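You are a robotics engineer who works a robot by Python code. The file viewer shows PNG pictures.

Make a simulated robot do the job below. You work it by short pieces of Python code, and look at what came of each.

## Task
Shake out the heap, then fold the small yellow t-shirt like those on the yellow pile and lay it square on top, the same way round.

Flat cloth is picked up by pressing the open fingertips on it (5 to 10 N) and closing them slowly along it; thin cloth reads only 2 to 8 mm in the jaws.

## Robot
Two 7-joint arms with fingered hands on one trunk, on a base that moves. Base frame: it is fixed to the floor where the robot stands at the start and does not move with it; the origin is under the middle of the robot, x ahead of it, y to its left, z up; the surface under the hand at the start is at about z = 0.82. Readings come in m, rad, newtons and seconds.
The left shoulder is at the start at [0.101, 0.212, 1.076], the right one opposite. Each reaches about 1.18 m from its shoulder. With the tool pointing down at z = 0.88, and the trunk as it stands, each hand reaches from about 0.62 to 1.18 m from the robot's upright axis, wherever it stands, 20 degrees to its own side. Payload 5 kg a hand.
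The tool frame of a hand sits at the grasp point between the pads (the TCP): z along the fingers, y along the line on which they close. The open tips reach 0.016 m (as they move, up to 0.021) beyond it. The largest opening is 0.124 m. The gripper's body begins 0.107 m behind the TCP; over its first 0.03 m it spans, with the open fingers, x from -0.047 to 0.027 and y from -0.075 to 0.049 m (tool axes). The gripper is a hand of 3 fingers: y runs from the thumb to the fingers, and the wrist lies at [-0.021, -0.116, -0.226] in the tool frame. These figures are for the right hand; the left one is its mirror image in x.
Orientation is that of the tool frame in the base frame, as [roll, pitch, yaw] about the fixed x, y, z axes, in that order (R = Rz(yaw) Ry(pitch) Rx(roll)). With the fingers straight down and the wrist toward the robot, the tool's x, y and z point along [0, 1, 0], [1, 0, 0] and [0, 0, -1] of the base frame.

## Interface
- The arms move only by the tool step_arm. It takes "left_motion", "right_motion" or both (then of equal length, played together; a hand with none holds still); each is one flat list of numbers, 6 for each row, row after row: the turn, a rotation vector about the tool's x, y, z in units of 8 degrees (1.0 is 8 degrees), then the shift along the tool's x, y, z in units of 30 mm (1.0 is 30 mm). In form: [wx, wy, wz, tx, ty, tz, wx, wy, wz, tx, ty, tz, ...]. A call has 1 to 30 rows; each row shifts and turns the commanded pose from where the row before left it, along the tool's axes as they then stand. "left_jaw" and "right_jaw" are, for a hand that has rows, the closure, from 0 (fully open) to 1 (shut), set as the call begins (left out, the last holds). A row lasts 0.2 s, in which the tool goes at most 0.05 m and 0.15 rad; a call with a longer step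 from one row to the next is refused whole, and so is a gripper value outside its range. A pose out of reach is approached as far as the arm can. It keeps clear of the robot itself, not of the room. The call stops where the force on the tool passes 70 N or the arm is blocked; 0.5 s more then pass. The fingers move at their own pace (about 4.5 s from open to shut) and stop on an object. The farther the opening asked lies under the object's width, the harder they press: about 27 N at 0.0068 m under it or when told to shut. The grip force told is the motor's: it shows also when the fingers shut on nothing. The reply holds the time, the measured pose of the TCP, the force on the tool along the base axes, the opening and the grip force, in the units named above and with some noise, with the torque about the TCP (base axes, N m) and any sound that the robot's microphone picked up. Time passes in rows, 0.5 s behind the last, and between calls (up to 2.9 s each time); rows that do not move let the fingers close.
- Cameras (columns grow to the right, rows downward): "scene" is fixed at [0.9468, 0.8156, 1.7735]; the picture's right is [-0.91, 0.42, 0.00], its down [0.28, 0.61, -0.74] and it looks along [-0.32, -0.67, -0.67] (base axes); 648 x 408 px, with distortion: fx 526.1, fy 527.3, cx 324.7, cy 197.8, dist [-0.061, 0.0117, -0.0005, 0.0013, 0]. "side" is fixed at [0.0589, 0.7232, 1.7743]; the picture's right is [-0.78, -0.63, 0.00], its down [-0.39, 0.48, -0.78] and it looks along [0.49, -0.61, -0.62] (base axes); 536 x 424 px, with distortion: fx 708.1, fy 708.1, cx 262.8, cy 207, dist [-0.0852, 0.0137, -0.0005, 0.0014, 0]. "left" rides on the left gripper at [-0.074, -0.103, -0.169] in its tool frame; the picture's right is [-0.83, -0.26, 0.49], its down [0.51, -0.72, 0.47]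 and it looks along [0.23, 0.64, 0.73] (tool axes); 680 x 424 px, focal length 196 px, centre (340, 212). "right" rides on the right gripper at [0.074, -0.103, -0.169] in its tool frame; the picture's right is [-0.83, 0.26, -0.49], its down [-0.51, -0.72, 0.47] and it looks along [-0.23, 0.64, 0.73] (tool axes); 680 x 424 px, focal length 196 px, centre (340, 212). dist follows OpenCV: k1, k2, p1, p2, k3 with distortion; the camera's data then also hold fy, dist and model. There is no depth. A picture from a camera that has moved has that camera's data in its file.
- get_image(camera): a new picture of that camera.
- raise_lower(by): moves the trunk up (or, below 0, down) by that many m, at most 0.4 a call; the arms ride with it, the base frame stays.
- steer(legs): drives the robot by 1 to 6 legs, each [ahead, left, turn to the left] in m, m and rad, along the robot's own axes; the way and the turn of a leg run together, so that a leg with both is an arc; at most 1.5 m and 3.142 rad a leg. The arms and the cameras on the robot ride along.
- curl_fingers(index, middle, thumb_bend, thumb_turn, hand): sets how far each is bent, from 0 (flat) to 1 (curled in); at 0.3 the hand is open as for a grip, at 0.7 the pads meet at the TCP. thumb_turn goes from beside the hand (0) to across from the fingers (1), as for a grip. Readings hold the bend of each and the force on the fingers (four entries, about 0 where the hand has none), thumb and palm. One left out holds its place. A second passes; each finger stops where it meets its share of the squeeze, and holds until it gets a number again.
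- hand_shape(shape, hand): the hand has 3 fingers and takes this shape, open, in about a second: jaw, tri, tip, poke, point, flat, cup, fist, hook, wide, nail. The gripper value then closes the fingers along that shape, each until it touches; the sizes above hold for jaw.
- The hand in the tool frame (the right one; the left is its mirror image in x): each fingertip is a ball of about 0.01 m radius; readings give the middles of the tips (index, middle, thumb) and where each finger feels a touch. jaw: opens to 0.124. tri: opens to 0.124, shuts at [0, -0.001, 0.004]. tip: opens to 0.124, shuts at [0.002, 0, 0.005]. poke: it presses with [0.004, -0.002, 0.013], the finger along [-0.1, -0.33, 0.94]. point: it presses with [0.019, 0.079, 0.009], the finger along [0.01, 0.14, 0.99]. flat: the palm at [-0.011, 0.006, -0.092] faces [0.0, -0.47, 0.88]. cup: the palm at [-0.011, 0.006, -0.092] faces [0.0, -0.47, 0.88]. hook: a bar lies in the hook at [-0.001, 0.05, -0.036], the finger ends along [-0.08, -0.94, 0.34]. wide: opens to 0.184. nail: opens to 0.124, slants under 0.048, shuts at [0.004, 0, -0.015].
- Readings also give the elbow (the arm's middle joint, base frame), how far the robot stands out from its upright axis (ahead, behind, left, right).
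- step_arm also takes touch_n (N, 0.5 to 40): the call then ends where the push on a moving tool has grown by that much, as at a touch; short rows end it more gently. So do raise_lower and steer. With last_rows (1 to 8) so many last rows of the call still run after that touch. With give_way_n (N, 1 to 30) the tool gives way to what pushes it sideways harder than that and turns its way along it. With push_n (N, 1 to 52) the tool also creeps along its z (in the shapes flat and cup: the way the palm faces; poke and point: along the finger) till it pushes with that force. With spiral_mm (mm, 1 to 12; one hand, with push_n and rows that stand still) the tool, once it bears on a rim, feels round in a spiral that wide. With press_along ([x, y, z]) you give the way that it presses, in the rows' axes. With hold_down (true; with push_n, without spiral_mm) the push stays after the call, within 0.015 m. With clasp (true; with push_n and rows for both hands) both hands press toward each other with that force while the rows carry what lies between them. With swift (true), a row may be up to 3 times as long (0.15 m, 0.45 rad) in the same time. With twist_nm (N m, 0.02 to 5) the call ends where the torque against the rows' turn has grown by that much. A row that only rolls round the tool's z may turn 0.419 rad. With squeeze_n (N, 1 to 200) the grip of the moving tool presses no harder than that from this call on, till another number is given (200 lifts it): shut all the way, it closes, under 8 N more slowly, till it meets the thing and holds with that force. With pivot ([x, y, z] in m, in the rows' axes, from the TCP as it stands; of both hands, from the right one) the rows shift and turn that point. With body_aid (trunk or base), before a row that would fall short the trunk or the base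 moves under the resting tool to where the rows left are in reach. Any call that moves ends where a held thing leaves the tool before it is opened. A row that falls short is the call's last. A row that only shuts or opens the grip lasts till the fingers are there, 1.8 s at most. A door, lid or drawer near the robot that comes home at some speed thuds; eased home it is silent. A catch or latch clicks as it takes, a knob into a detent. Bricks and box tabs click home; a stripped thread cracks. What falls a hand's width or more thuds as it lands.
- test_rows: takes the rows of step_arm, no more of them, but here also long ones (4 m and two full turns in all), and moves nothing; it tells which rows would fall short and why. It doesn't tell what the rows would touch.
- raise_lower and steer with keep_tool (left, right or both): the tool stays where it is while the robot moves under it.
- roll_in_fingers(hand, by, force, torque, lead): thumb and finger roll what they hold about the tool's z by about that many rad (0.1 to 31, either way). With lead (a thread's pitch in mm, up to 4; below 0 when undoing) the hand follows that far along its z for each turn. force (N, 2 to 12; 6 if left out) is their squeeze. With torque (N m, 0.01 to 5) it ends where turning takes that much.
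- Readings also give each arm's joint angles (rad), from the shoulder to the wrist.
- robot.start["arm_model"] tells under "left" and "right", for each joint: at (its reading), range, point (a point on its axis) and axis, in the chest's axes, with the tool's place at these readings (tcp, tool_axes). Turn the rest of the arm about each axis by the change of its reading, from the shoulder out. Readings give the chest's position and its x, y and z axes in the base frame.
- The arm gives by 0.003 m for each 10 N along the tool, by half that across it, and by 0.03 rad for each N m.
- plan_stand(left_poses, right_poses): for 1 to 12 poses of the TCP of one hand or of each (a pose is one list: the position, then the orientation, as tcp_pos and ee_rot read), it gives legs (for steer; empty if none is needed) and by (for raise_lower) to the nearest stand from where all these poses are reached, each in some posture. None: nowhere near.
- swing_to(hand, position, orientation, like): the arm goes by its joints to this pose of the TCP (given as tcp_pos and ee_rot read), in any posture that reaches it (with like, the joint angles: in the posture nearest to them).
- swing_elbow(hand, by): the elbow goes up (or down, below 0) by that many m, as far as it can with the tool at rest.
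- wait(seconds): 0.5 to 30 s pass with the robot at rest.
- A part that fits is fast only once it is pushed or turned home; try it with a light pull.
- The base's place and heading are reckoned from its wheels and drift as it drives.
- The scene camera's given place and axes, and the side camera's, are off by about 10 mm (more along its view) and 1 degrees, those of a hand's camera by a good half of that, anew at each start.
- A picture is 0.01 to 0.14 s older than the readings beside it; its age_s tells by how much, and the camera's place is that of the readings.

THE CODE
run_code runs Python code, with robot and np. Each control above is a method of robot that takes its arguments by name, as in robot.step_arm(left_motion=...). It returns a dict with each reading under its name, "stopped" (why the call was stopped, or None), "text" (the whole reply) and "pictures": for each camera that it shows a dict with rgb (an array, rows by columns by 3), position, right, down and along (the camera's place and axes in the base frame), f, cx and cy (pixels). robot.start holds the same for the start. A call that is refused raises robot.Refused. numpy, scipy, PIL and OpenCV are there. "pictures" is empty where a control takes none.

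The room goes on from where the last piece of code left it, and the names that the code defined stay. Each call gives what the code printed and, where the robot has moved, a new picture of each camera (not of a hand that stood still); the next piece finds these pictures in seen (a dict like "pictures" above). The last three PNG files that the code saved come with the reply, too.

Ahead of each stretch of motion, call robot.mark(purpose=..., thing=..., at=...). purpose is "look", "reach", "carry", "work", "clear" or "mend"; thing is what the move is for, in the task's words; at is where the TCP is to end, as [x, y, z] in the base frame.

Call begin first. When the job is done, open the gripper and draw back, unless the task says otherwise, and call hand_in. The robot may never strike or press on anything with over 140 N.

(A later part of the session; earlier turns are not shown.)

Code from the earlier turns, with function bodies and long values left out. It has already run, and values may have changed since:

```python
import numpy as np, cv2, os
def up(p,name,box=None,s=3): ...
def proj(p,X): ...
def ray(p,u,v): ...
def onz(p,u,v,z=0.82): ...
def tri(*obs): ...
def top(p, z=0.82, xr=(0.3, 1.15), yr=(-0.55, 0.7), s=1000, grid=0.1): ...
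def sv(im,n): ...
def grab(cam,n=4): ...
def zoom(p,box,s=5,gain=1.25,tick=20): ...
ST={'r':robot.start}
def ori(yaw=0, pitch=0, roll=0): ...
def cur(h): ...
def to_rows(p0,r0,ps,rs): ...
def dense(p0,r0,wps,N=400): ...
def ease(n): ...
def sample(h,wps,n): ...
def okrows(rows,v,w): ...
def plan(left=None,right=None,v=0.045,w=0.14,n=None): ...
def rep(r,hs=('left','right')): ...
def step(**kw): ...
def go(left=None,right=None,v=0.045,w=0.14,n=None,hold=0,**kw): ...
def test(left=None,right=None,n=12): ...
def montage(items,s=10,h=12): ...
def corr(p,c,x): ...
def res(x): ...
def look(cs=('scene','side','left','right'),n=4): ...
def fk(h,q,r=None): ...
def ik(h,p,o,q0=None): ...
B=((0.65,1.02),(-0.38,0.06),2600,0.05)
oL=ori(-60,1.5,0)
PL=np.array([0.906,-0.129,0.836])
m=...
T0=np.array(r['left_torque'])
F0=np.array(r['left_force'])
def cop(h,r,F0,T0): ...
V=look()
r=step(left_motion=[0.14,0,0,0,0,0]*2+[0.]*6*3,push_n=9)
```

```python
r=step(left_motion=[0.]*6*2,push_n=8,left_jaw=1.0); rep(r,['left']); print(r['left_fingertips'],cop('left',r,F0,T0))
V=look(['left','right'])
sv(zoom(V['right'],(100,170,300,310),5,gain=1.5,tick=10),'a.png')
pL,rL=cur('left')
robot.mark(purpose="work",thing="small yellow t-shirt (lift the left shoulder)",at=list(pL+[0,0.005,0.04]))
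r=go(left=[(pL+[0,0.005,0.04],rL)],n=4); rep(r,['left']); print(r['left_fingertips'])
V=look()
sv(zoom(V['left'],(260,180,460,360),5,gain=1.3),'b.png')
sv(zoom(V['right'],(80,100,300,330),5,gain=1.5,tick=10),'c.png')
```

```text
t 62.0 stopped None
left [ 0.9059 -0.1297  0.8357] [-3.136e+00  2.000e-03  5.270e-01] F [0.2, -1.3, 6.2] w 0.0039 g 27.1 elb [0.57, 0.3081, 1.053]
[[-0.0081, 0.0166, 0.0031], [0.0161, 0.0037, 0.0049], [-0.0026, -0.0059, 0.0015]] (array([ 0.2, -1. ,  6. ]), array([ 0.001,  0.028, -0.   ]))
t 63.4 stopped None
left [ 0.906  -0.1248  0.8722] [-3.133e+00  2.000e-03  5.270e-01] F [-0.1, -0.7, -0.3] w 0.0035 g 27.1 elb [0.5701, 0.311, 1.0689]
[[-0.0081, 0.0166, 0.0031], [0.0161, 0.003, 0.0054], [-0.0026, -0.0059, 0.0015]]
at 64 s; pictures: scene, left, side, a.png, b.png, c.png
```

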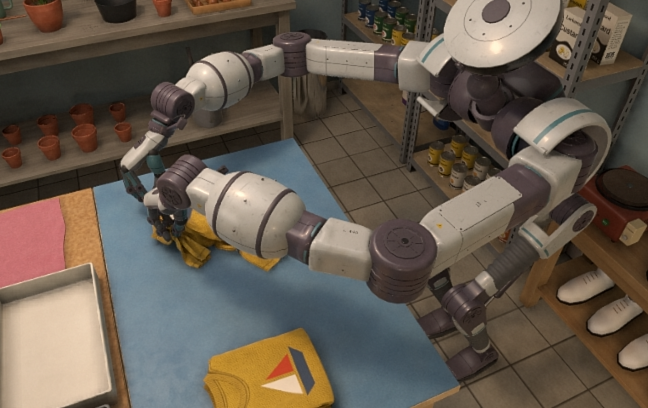

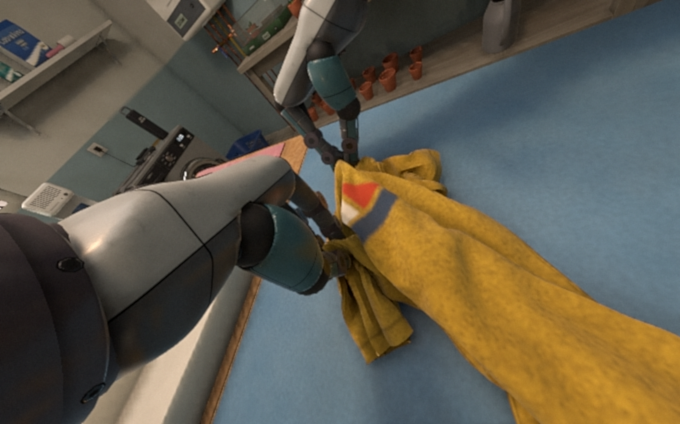

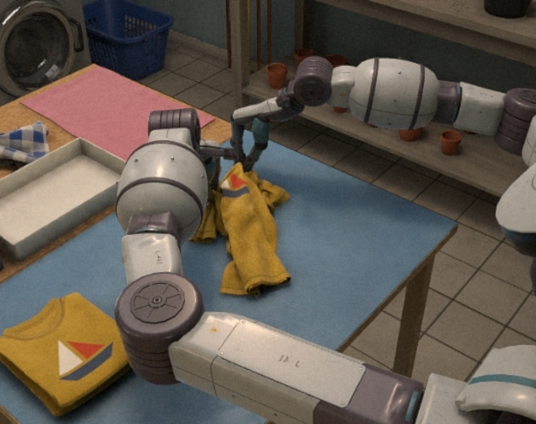

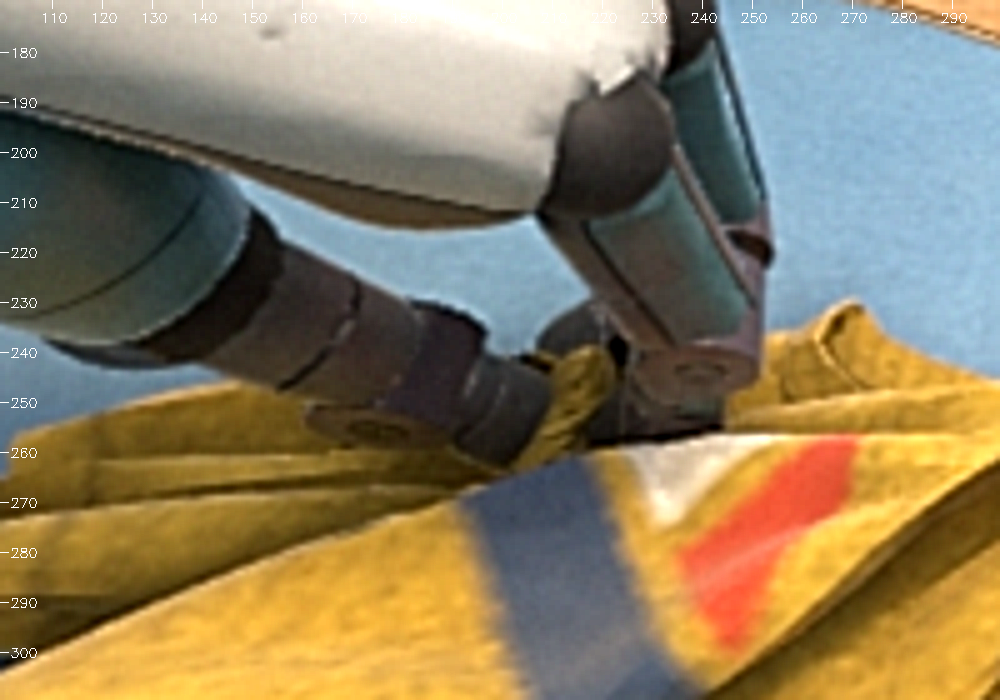

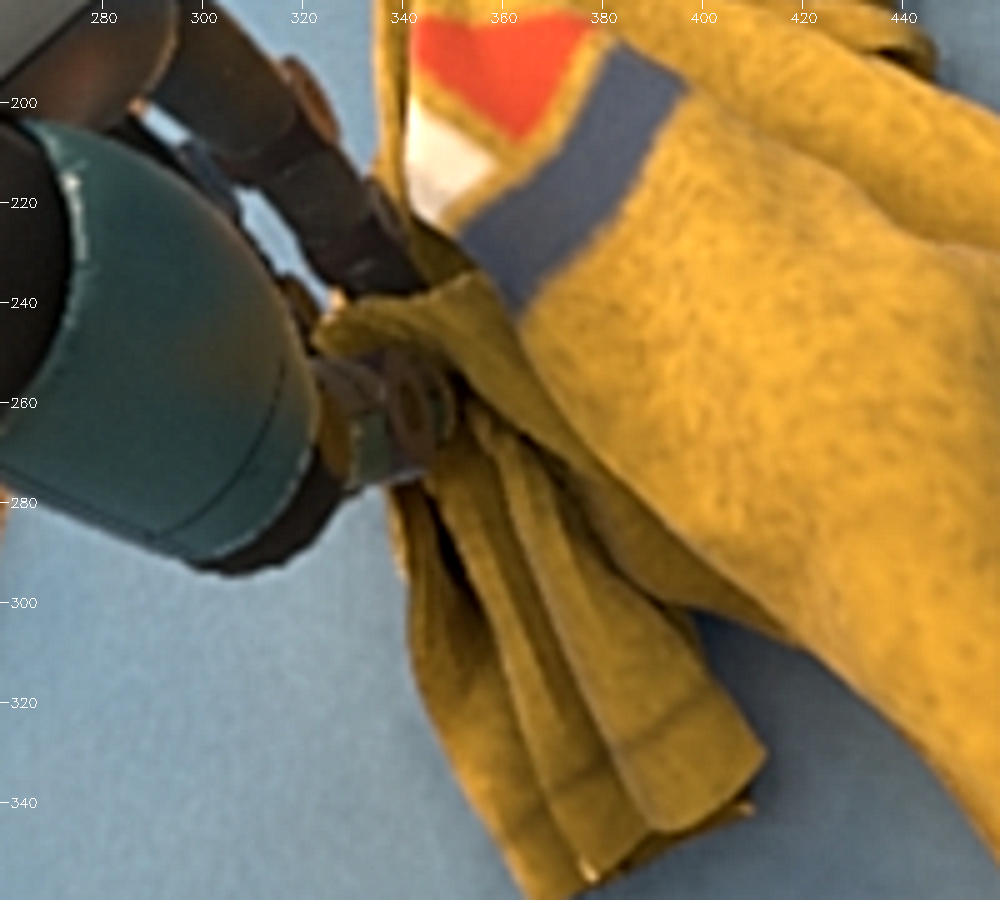

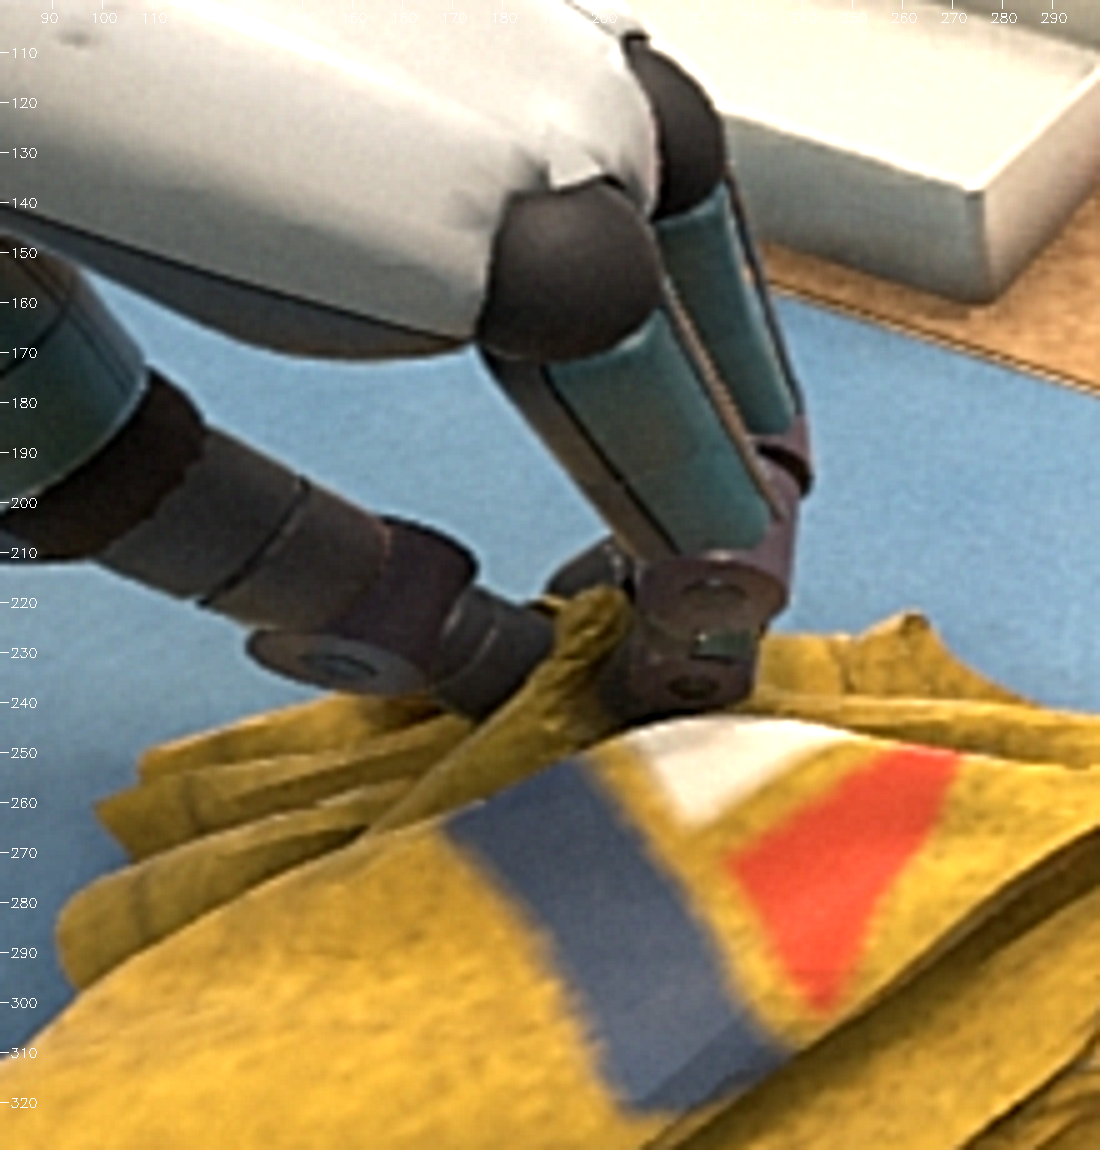

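```python
robot.mark(purpose="work",thing="small yellow t-shirt (spread the shoulders)",at=[0.965,0.02,0.89])
m=plan(left=[((0.965,0.02,0.89),ori(-60,0,0))],right=[((0.99,-0.125,0.858),ori(0,0,18))],v=0.03)
print(robot.test_rows(**m)['text'][:100])
r=step(**m); rep(r); print(r['left_fingertips'],r['right_joint angles'])
V=look()
B=((0.65,1.06),(-0.33,0.14),2400,0.05)
sv(top(V['left'],0.835,*B),'a.png')
sv(top(V['right'],0.835,*B),'b.png')
sv(top(V['side'],0.835,*B),'c.png')
```

```text
every row is in reach
left fingertips at the last pose, as now bent (base frame): [[0.966, 0.001, 0.
t 65.5 stopped None
left [0.9649 0.0194 0.8911] [-3.138e+00 -2.000e-03  5.250e-01] F [-0.1, -0.7, -0.4] w 0.0035 g 26.8 elb [0.5549, 0.3668, 1.0709]
right [ 0.9897 -0.1251  0.8579] [ 3.14  -0.318  1.573] F [-0.4, -0.1, -0.2] w 0.0 g 26.8 elb [0.5072, -0.4621, 1.031]
[[-0.0081, 0.0166, 0.0031], [0.0161, 0.003, 0.0054], [-0.0026, -0.0059, 0.0015]] [2.075, 0.621, -1.372, 1.312, -1.925, 0.979, -2.306]
at 66 s; pictures: scene, right, left, side, a.png, b.png, c.png
```

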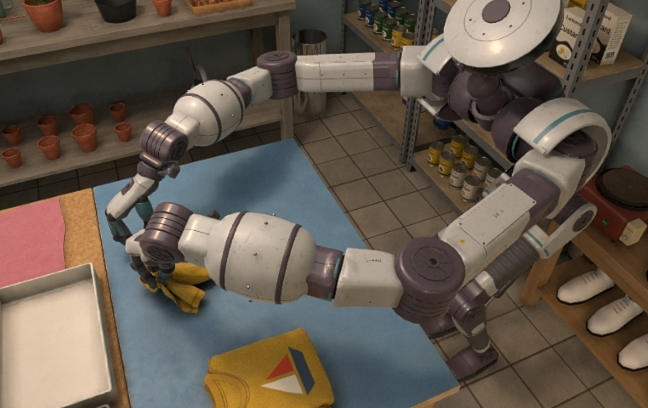

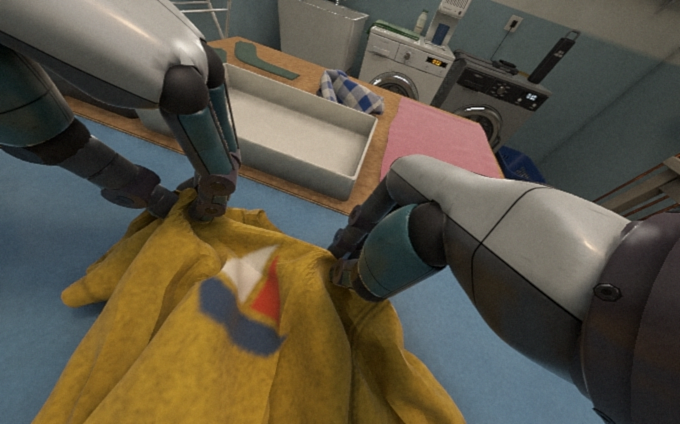

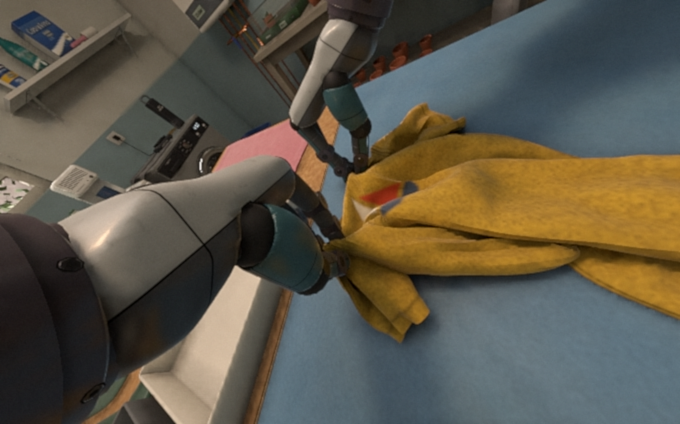

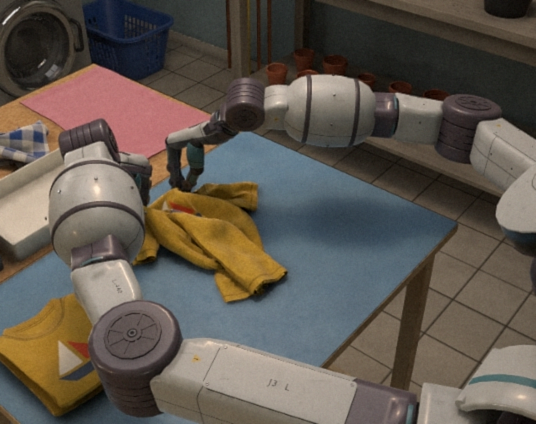

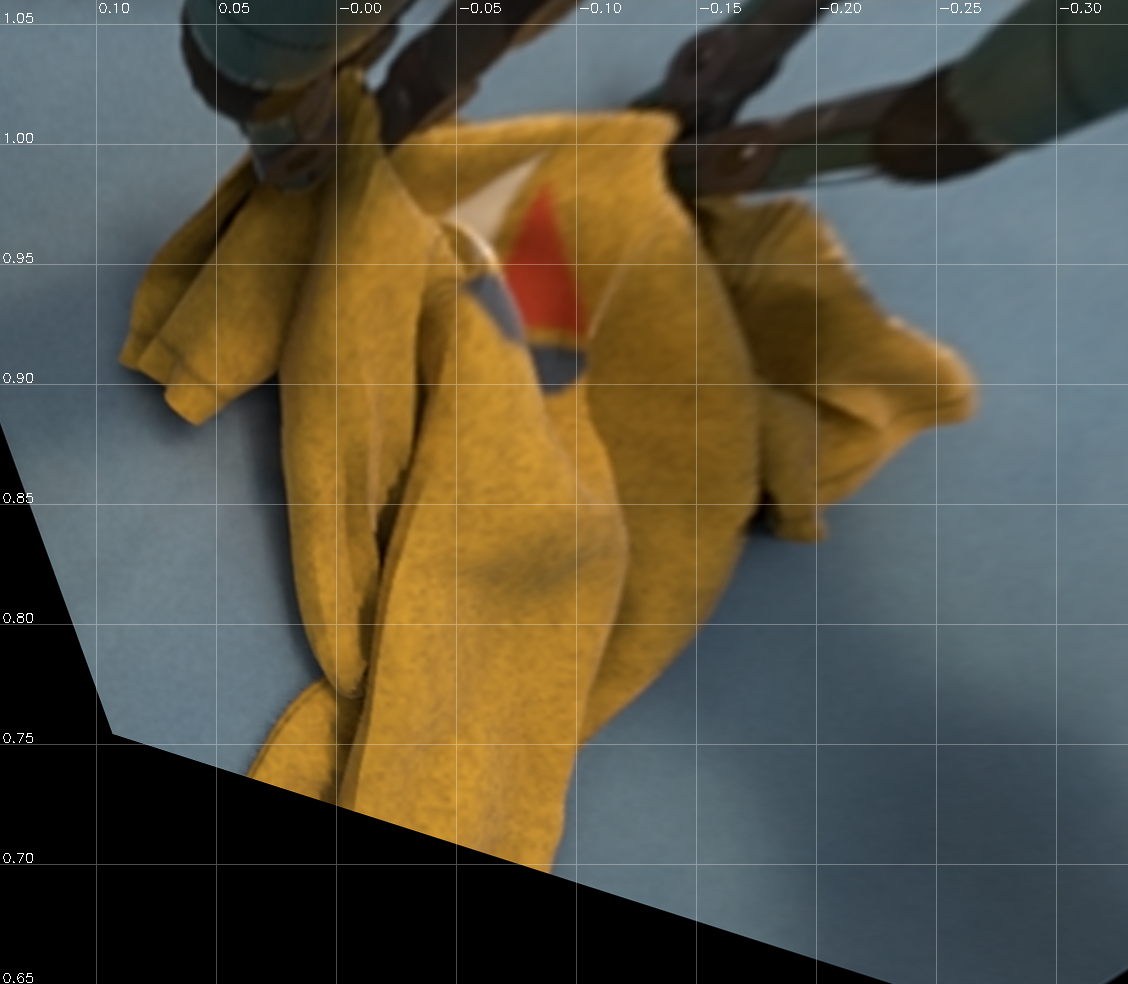

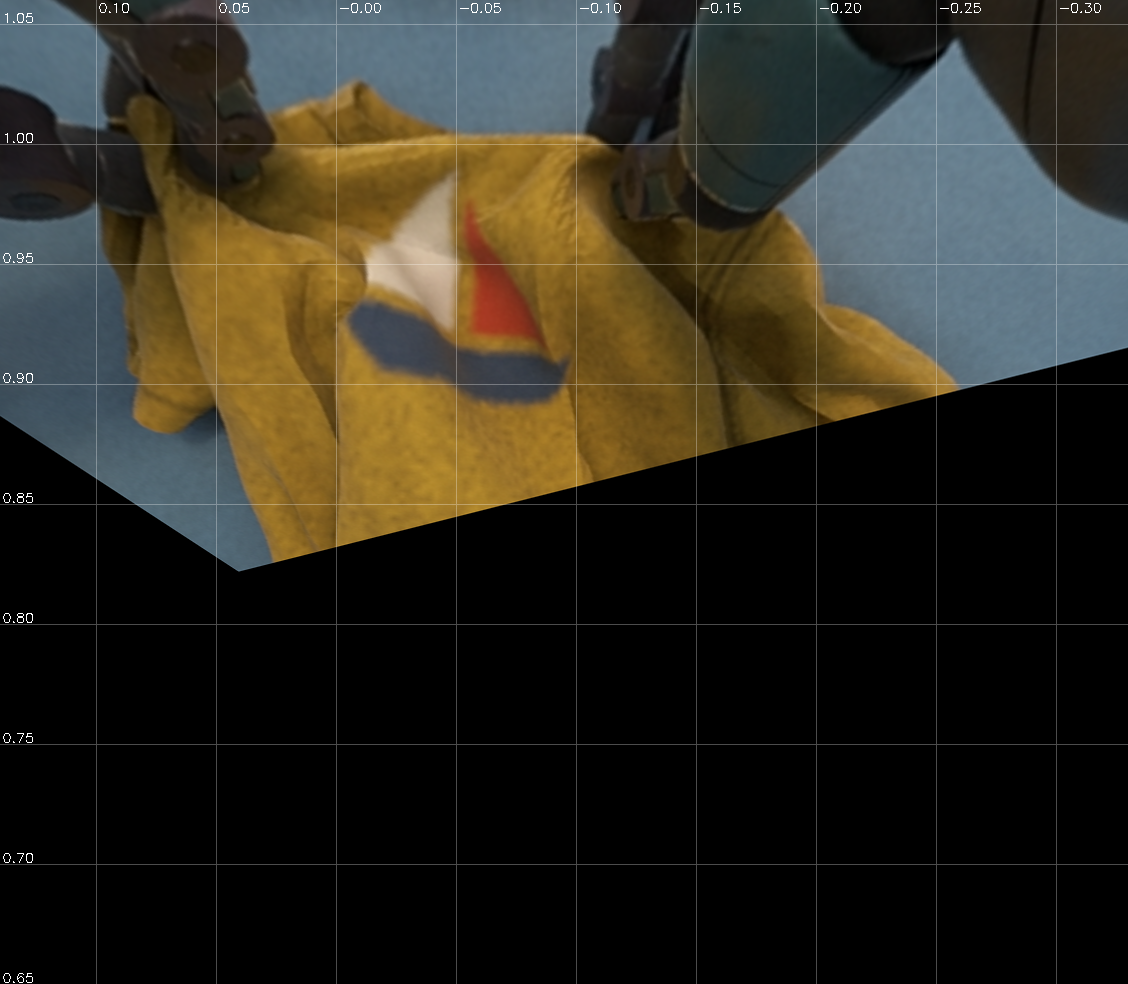

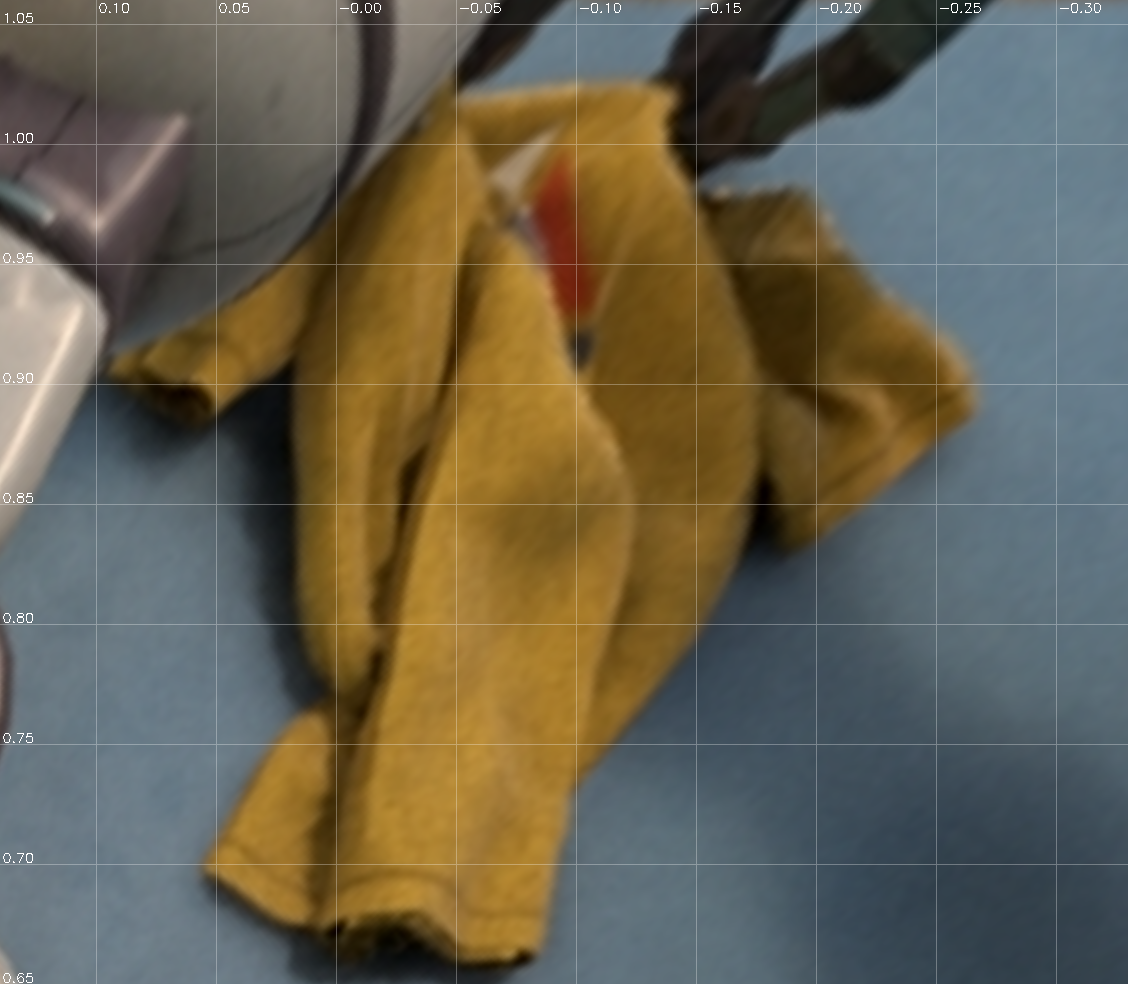

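```python
robot.mark(purpose="reach",thing="small yellow t-shirt (right shoulder)",at=[0.95,-0.19,0.92])
pR,rR=cur('right')
r=go(right=[(pR+[0,0,0.004],rR)],n=4,right_jaw=0.55); rep(r,['right'])
m=plan(right=[((0.985,-0.14,0.905),ori(8,0,12)),((0.955,-0.195,0.925),ori(25,0,0))],v=0.035)
print(robot.test_rows(**m)['text'][:100])
r=step(**m); rep(r); print(r['right_joint angles'])
V=look()
B=((0.8,1.06),(-0.32,0.10),2800,0.05)
sv(top(V['left'],0.835,*B),'a.png')
sv(top(V['right'],0.835,*B),'b.png')
sv(top(V['side'],0.835,*B),'c.png')
```

```text
t 67.7 stopped None
right [ 0.9898 -0.1247  0.8617] [ 3.14  -0.318  1.573] F [-0.8, -0.6, -0.2] w 0.0548 g 0.1 elb [0.5071, -0.4619, 1.0331]
every row is in reach
right fingertips at the last pose, as now bent (base frame): [[0.985, -0.172, 
t 69.2 stopped None
left [0.9654 0.0199 0.8907] [ 3.14  -0.005  0.525] F [-0.5, -0.1, -0.4] w 0.0035 g 27.6 elb [0.5539, 0.3688, 1.07]
right [ 0.9552 -0.1954  0.9255] [3.141 0.    2.007] F [-0.5, -0.2, 0.0] w 0.0549 g 0.1 elb [0.4891, -0.4942, 1.0751]
[2.182, 0.703, -1.367, 1.349, -1.77, 1.115, -2.918]
at 69 s; pictures: scene, right, side, a.png, b.png, c.png
```

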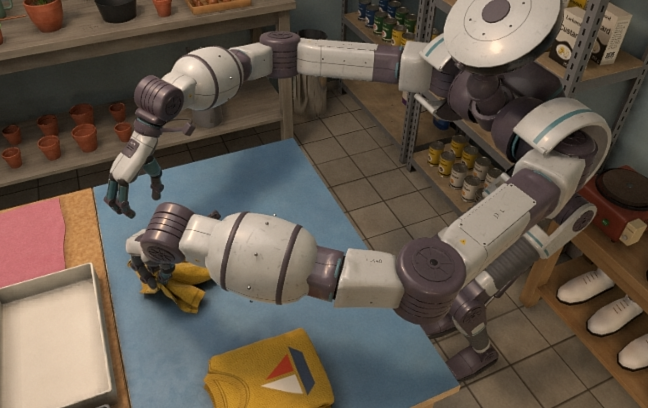

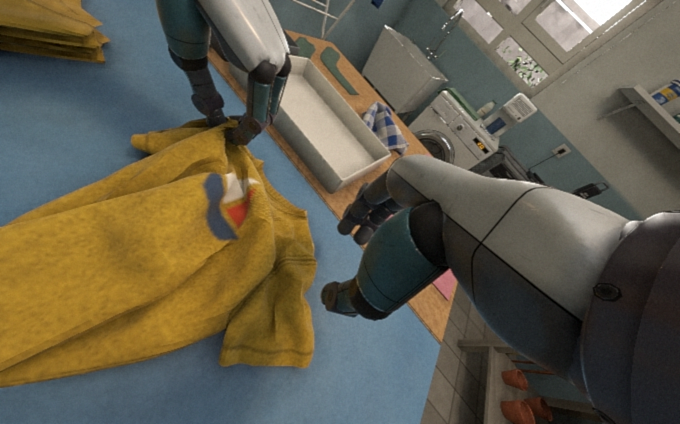

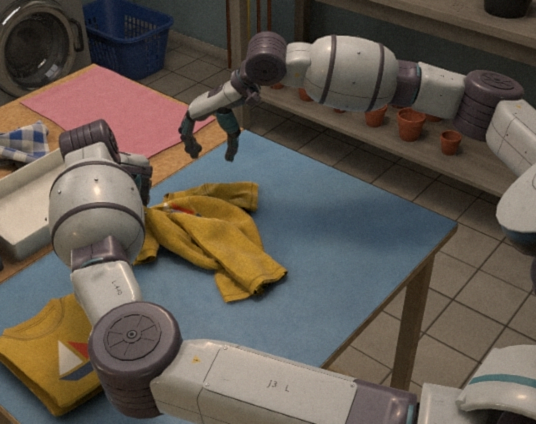

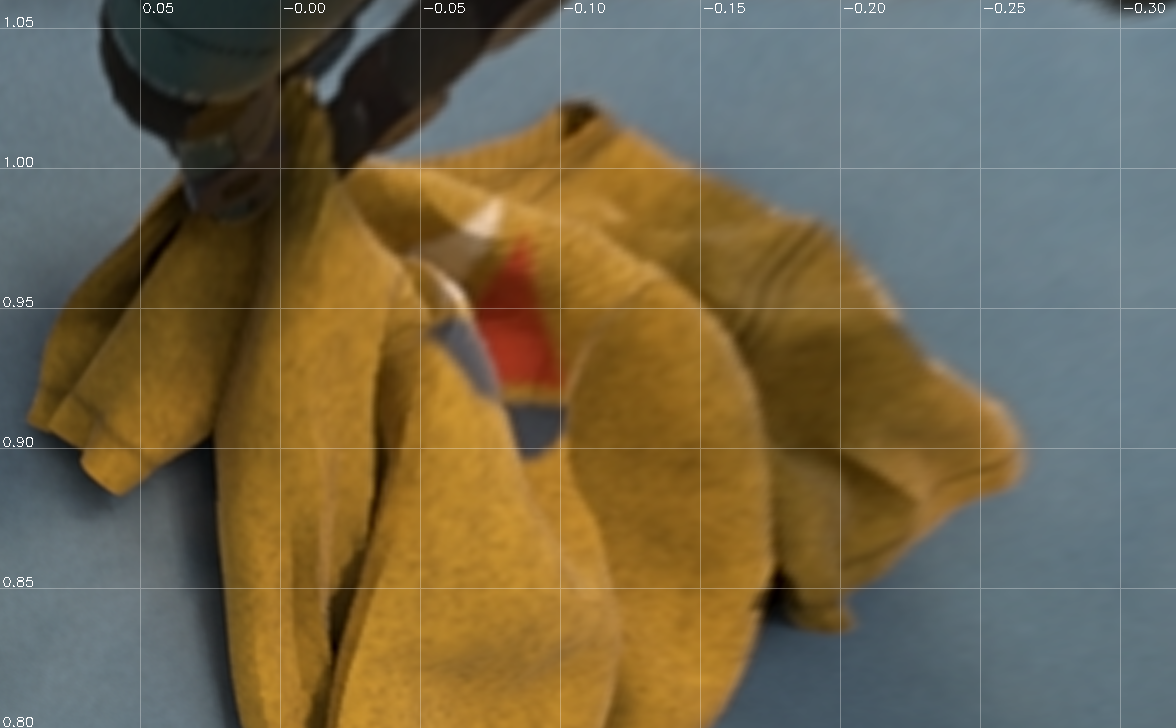

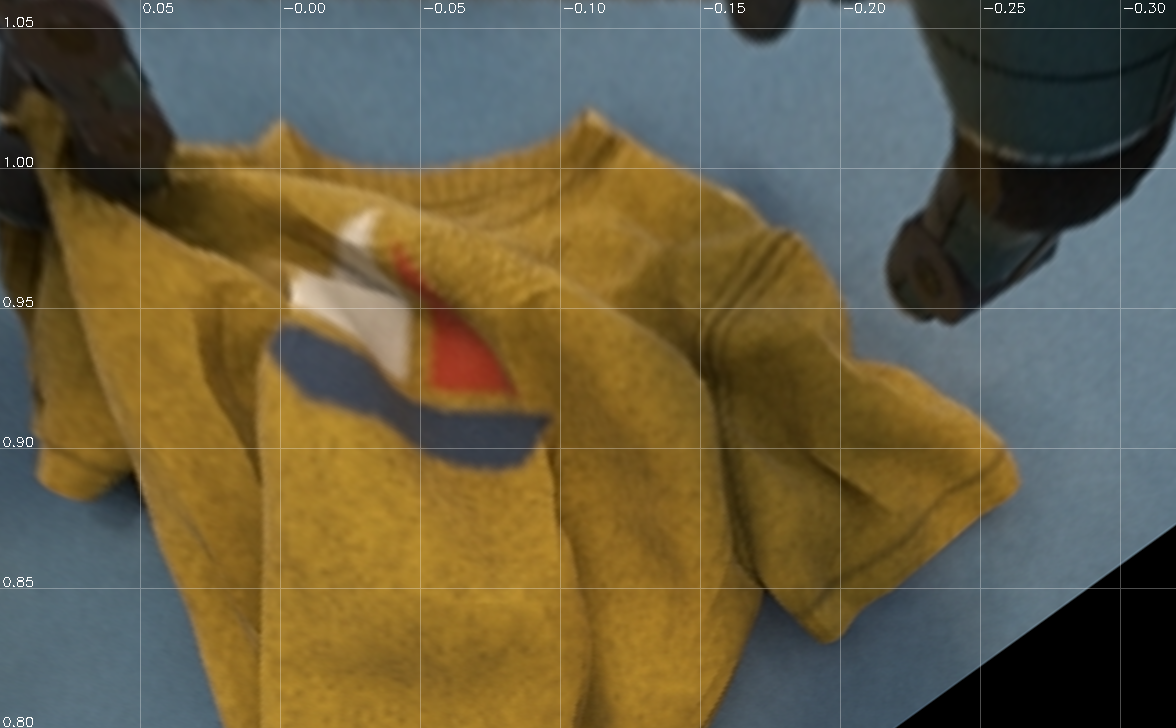

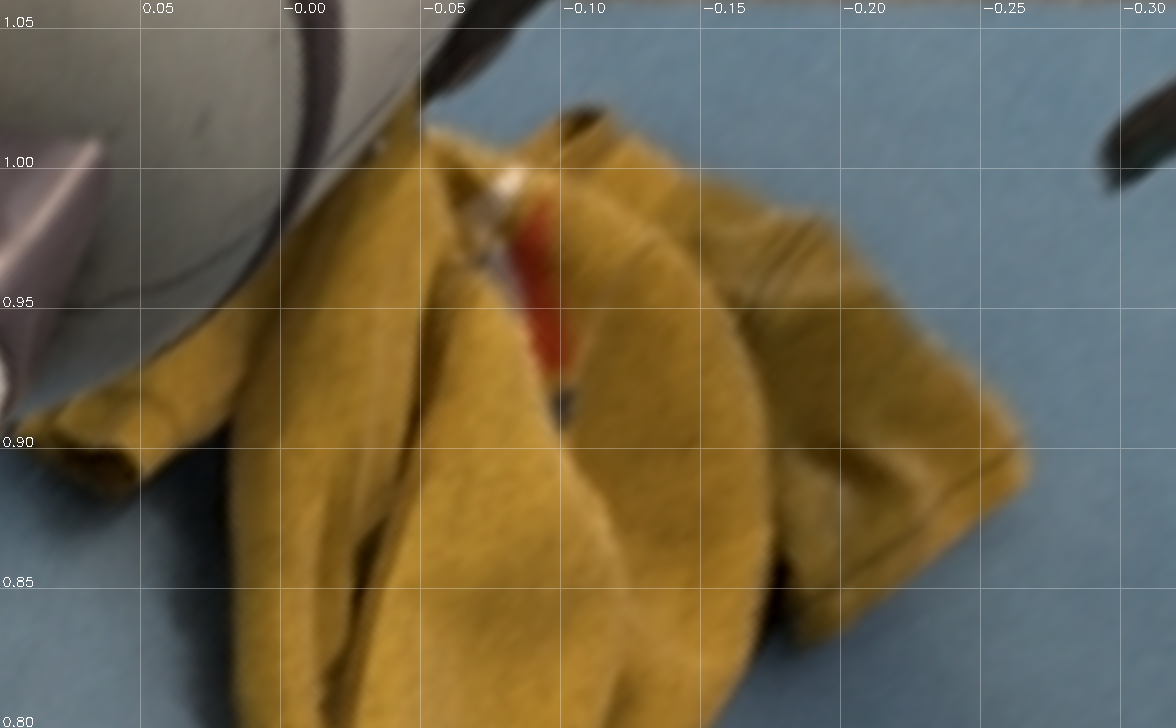

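```python
def bias(r): return {h:(np.array(r[h+'_force']),np.array(r[h+'_torque'])) for h in ('left','right')}
def balance(h,b,N=8,tol=0.017):
    for i in range(2):
        F,c=cop(h,ST['r'],*b[h]); print(h,'press',F,'cop',c)
        if abs(c[1])<tol and F[2]>4: break
        wx=float(np.clip(-c[1]/0.032*0.22,-0.25,0.25)) if abs(c[1])>=tol else 0.
        step(**{h+'_motion':[wx/2,0,0,0,0,0]*2+[0.]*6*2},push_n=N+1)
    print(h,cop(h,ST['r'],*b[h]))
oR=ori(23,0,0); PR=np.array([0.949,-0.168,0.836])
robot.mark(purpose="reach",thing="small yellow t-shirt (right shoulder)",at=list(PR))
r=go(right=[(PR+[0,0,0.05],oR),(PR+[0,0,0.014],oR)],v=0.03); rep(r,['right']); b=bias(r)
r=go(right=[(PR-[0,0,0.008],oR)],n=5,touch_n=5); rep(r,['right'])
r=step(right_motion=[0.]*6*3,push_n=9); rep(r,['right'])
balance('right',b)
V=look(['left','right'])
sv(zoom(V['right'],(220,170,420,370),5,gain=1.4,tick=10),'a.png')
sv(zoom(V['left'],(320,80,480,220),6,gain=1.4,tick=10),'b.png')
```

```text
t 70.5 stopped None
right [ 0.9487 -0.1683  0.8501] [-3.135  0.005  1.972] F [-0.4, -0.1, 0.0] w 0.0549 g 0.1 elb [0.4911, -0.488, 1.0479]
t 71.9 stopped stopped in row 4 (right hand): the force on the tool changed by as much as was asked; the commanded pose now lies on the row's line, as far along as the tool got
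right [ 0.9485 -0.1678  0.839 ] [-3.14   0.     1.972] F [-0.1, 0.0, 1.1] w 0.0551 g 0.1 elb [0.4901, -0.4892, 1.0422]
t 73.1 stopped None
right [ 0.9487 -0.1671  0.8384] [3.14  0.    1.972] F [0.0, -0.9, 9.1] w 0.0553 g 0.0 elb [0.4901, -0.489, 1.0411]
right press [ 0.4 -0.8  9.1] cop [ 0.001 -0.004 -0.   ]
right (array([ 0.4, -0.8,  9.1]), array([ 0.001, -0.004, -0.   ]))
at 73 s; pictures: scene, right, side, a.png, b.png
```

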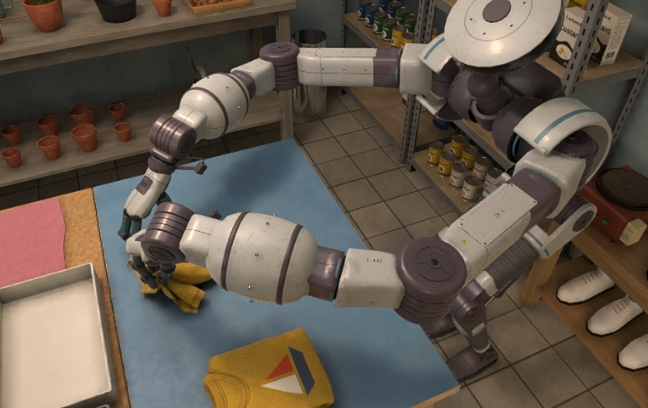

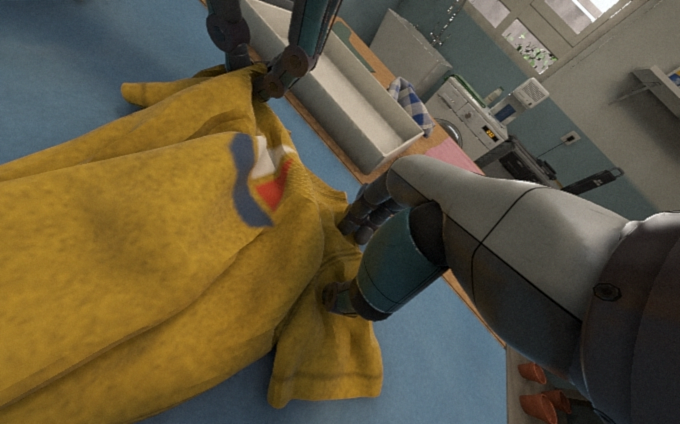

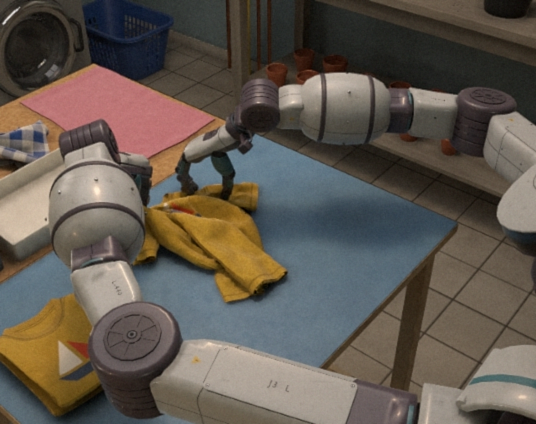

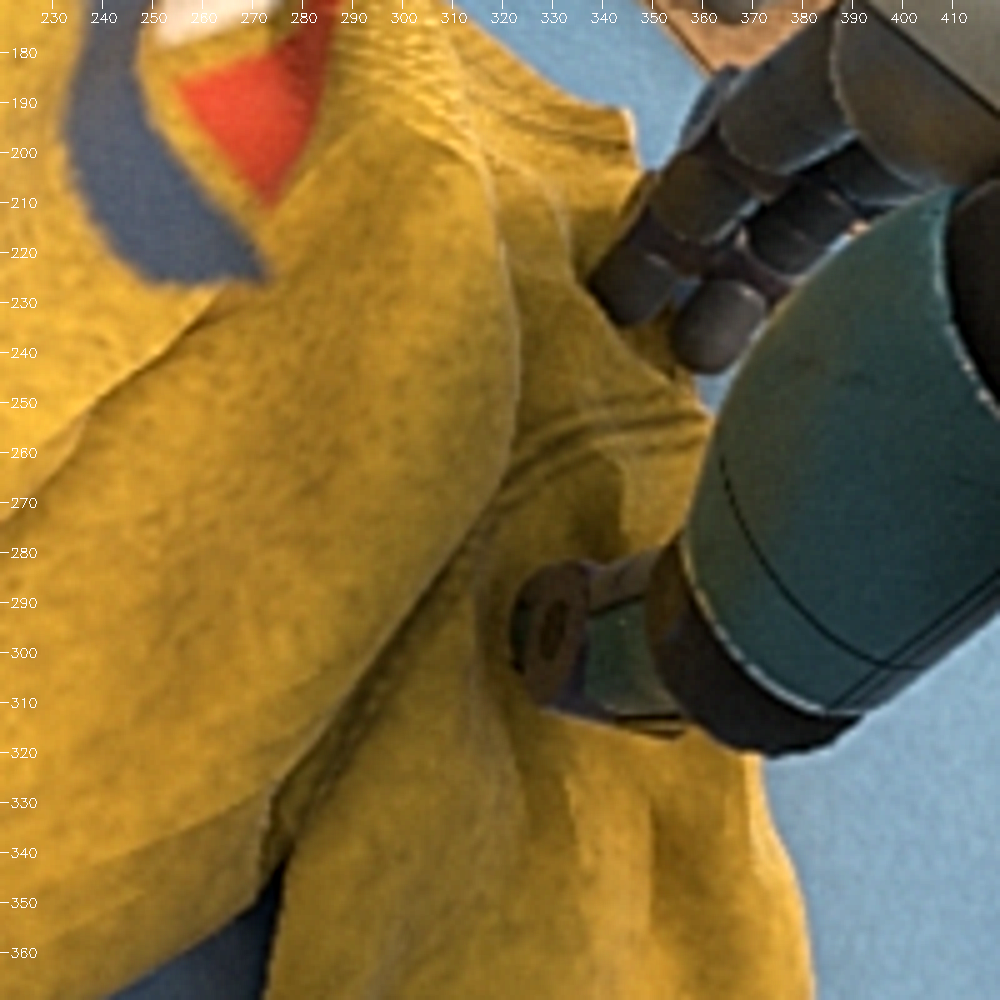

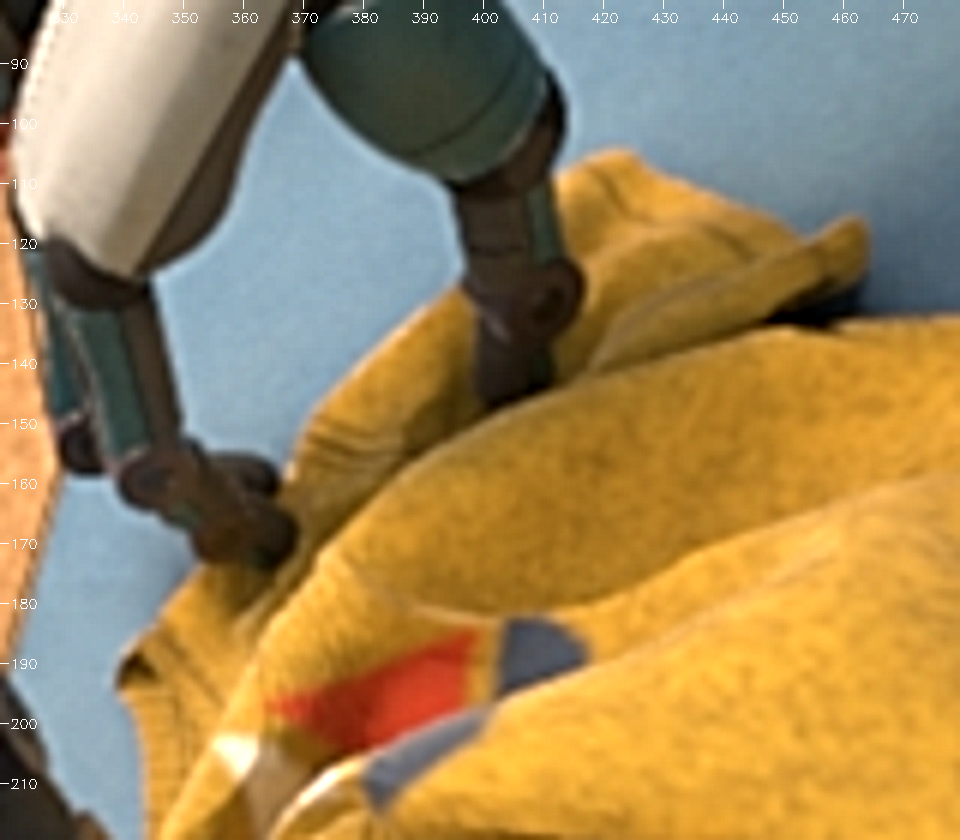

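```python
r=step(right_motion=[0.]*6*2,push_n=8,right_jaw=1.0); rep(r,['right']); print(r['right_fingertips'])
robot.mark(purpose="work",thing="small yellow t-shirt (lift by both shoulders)",at=[0.92,-0.185,0.97])
m=plan(left=[((0.955,0.018,0.915),ori(-58)),((0.92,0.012,0.97),ori(-50))],right=[((0.946,-0.172,0.885),ori(23)),((0.92,-0.185,0.97),ori(25))],v=0.035)
print(robot.test_rows(**m)['text'][:100])
r=step(**m); rep(r); print(r['right_fingertips'],r['left_fingertips'])
```

```text
t 76.1 stopped None
right [ 0.9482 -0.1672  0.8386] [-3.142  0.     1.972] F [-1.7, -0.8, 8.1] w 0.0 g 27.0 elb [0.4901, -0.489, 1.0411]
[[0.0089, 0.0032, 0.0051], [-0.0165, 0.0049, 0.0042], [-0.0009, -0.0137, 0.0039]]
every row is in reach
left fingertips at the last pose, as now bent (base frame): [[0.925, -0.006, 0
t 77.7 stopped None
left [0.9203 0.0125 0.9689] [3.142 0.    0.696] F [0.3, -0.1, -0.3] w 0.0035 g 27.0 elb [0.5379, 0.4059, 1.117]
right [ 0.9205 -0.1853  0.965 ] [ 3.142 -0.005  2.005] F [-0.8, 0.2, -0.5] w 0.0 g 26.9 elb [0.4771, -0.509, 1.0912]
[[0.0089, 0.0032, 0.0051], [-0.0165, 0.0049, 0.0042], [-0.0009, -0.0137, 0.0039]] [[-0.0081, 0.0166, 0.0031], [0.0161, 0.003, 0.0054], [-0.0026, -0.0059, 0.0015]]
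at 78 s; pictures: scene, right, left, side
```

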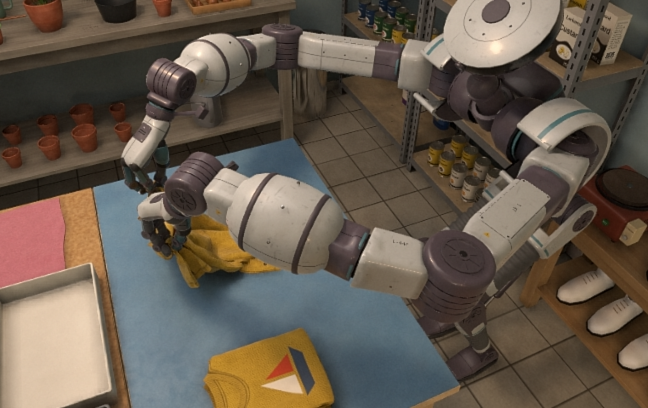

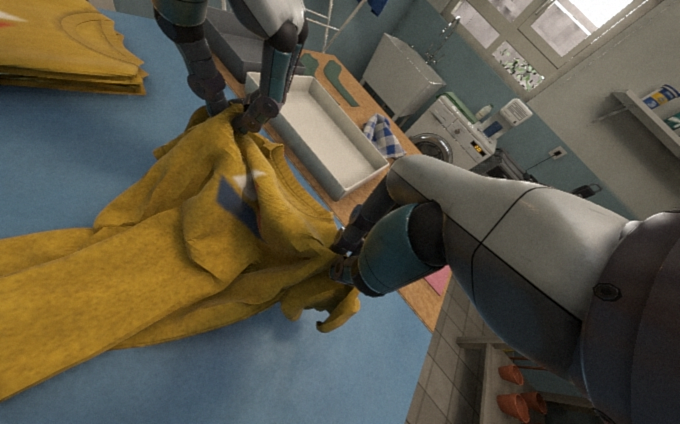

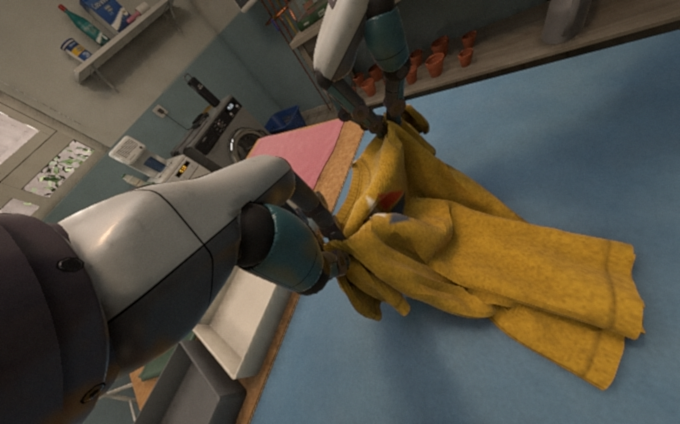

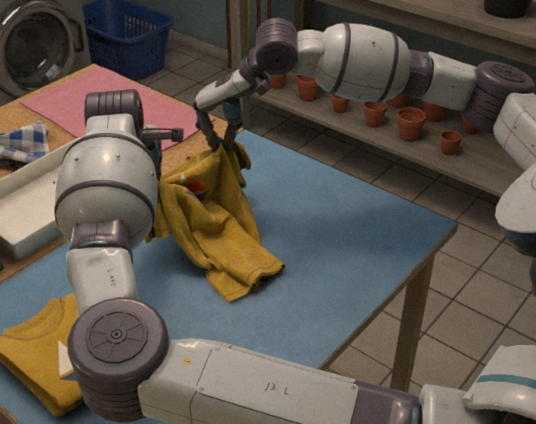

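```python
robot.mark(purpose="work",thing="small yellow t-shirt (lift to shake out)",at=[0.83,-0.205,1.31])
m=plan(left=[((0.85,0.008,1.14),ori(-42,5)),((0.83,0.005,1.31),ori(-35,15))],right=[((0.85,-0.198,1.14),ori(25,5)),((0.83,-0.205,1.31),ori(25,15))],v=0.045)
t=robot.test_rows(**m)['text']; print(t[:300])
if t.startswith('every'):
    r=step(**{k:x+[0.]*12 for k,x in m.items()}); rep(r); print(r['right_fingertips'],r['left_fingertips'],r['left_joint angles'],r['right_joint angles'])
```

```text
every row is in reach
left fingertips at the last pose, as now bent (base frame): [[0.84, -0.012, 1.312], [0.843, 0.016, 1.306], [0.824, 0.005, 1.307]]
right fingertips at the last pose, as now bent (base frame): [[0.831, -0.193, 1.307], [0.842, -0.215, 1.308], [0.819, -0.209, 1.303]]
t 80.9 stopped None
left [0.8308 0.0048 1.3103] [ 2.882 -0.003  0.962] F [0.4, -2.0, -1.0] w 0.0036 g 26.7 elb [0.4789, 0.43, 1.2759]
right [ 0.8296 -0.2033  1.3098] [2.881 0.009 2.01 ] F [-0.2, 0.3, -0.3] w 0.0 g 26.4 elb [0.431, -0.529, 1.2209]
[[0.0089, 0.0032, 0.0051], [-0.016, 0.0031, 0.004], [-0.0009, -0.0137, 0.0039]] [[-0.0081, 0.0166, 0.0031], [0.0156, 0.0041, 0.0051], [-0.0019, -0.0056, 0.0012]] [2.669, 0.546, -1.339, 1.438, 1.588, -1.229, 0.394] [2.576, 0.792, -1.178, 1.499, -1.635, 1.375, -2.819]
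at 81 s; pictures: scene, right, left, side
```

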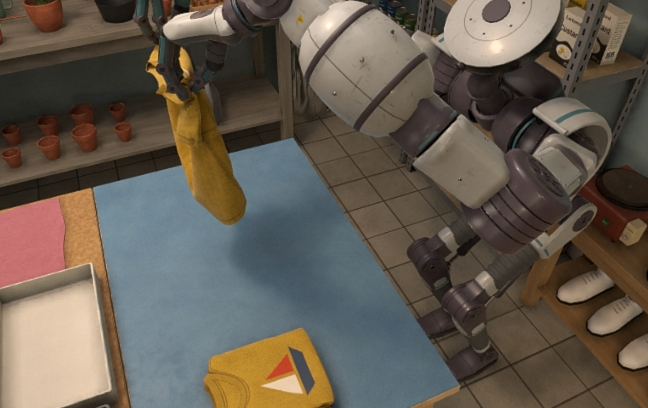

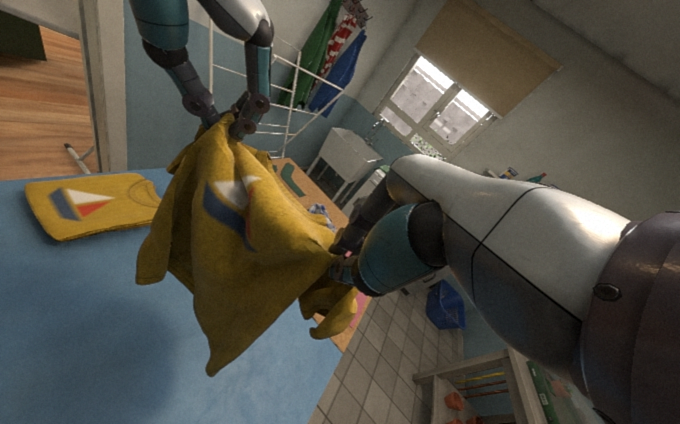

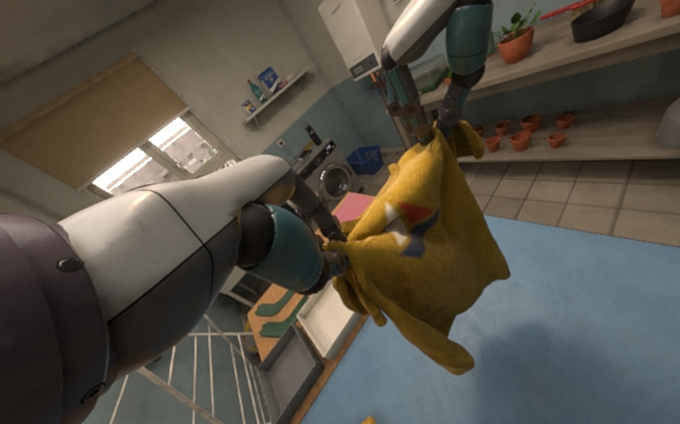

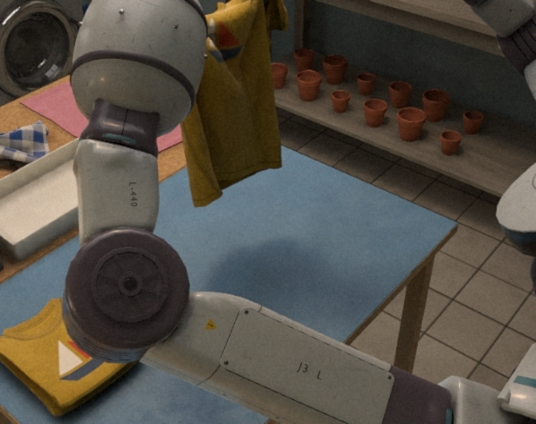

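```python
V=look(n=2)
sv(zoom(V['right'],(120,80,380,390),3.5,gain=1.7,tick=20),'a.png')
sv(zoom(V['left'],(310,100,530,390),3.5,gain=1.5,tick=20),'b.png')
sv(zoom(V['side'],(170,0,310,220),4,gain=1.5,tick=20),'c.png')
```

```text
at 83 s; pictures: a.png, b.png, c.png
```

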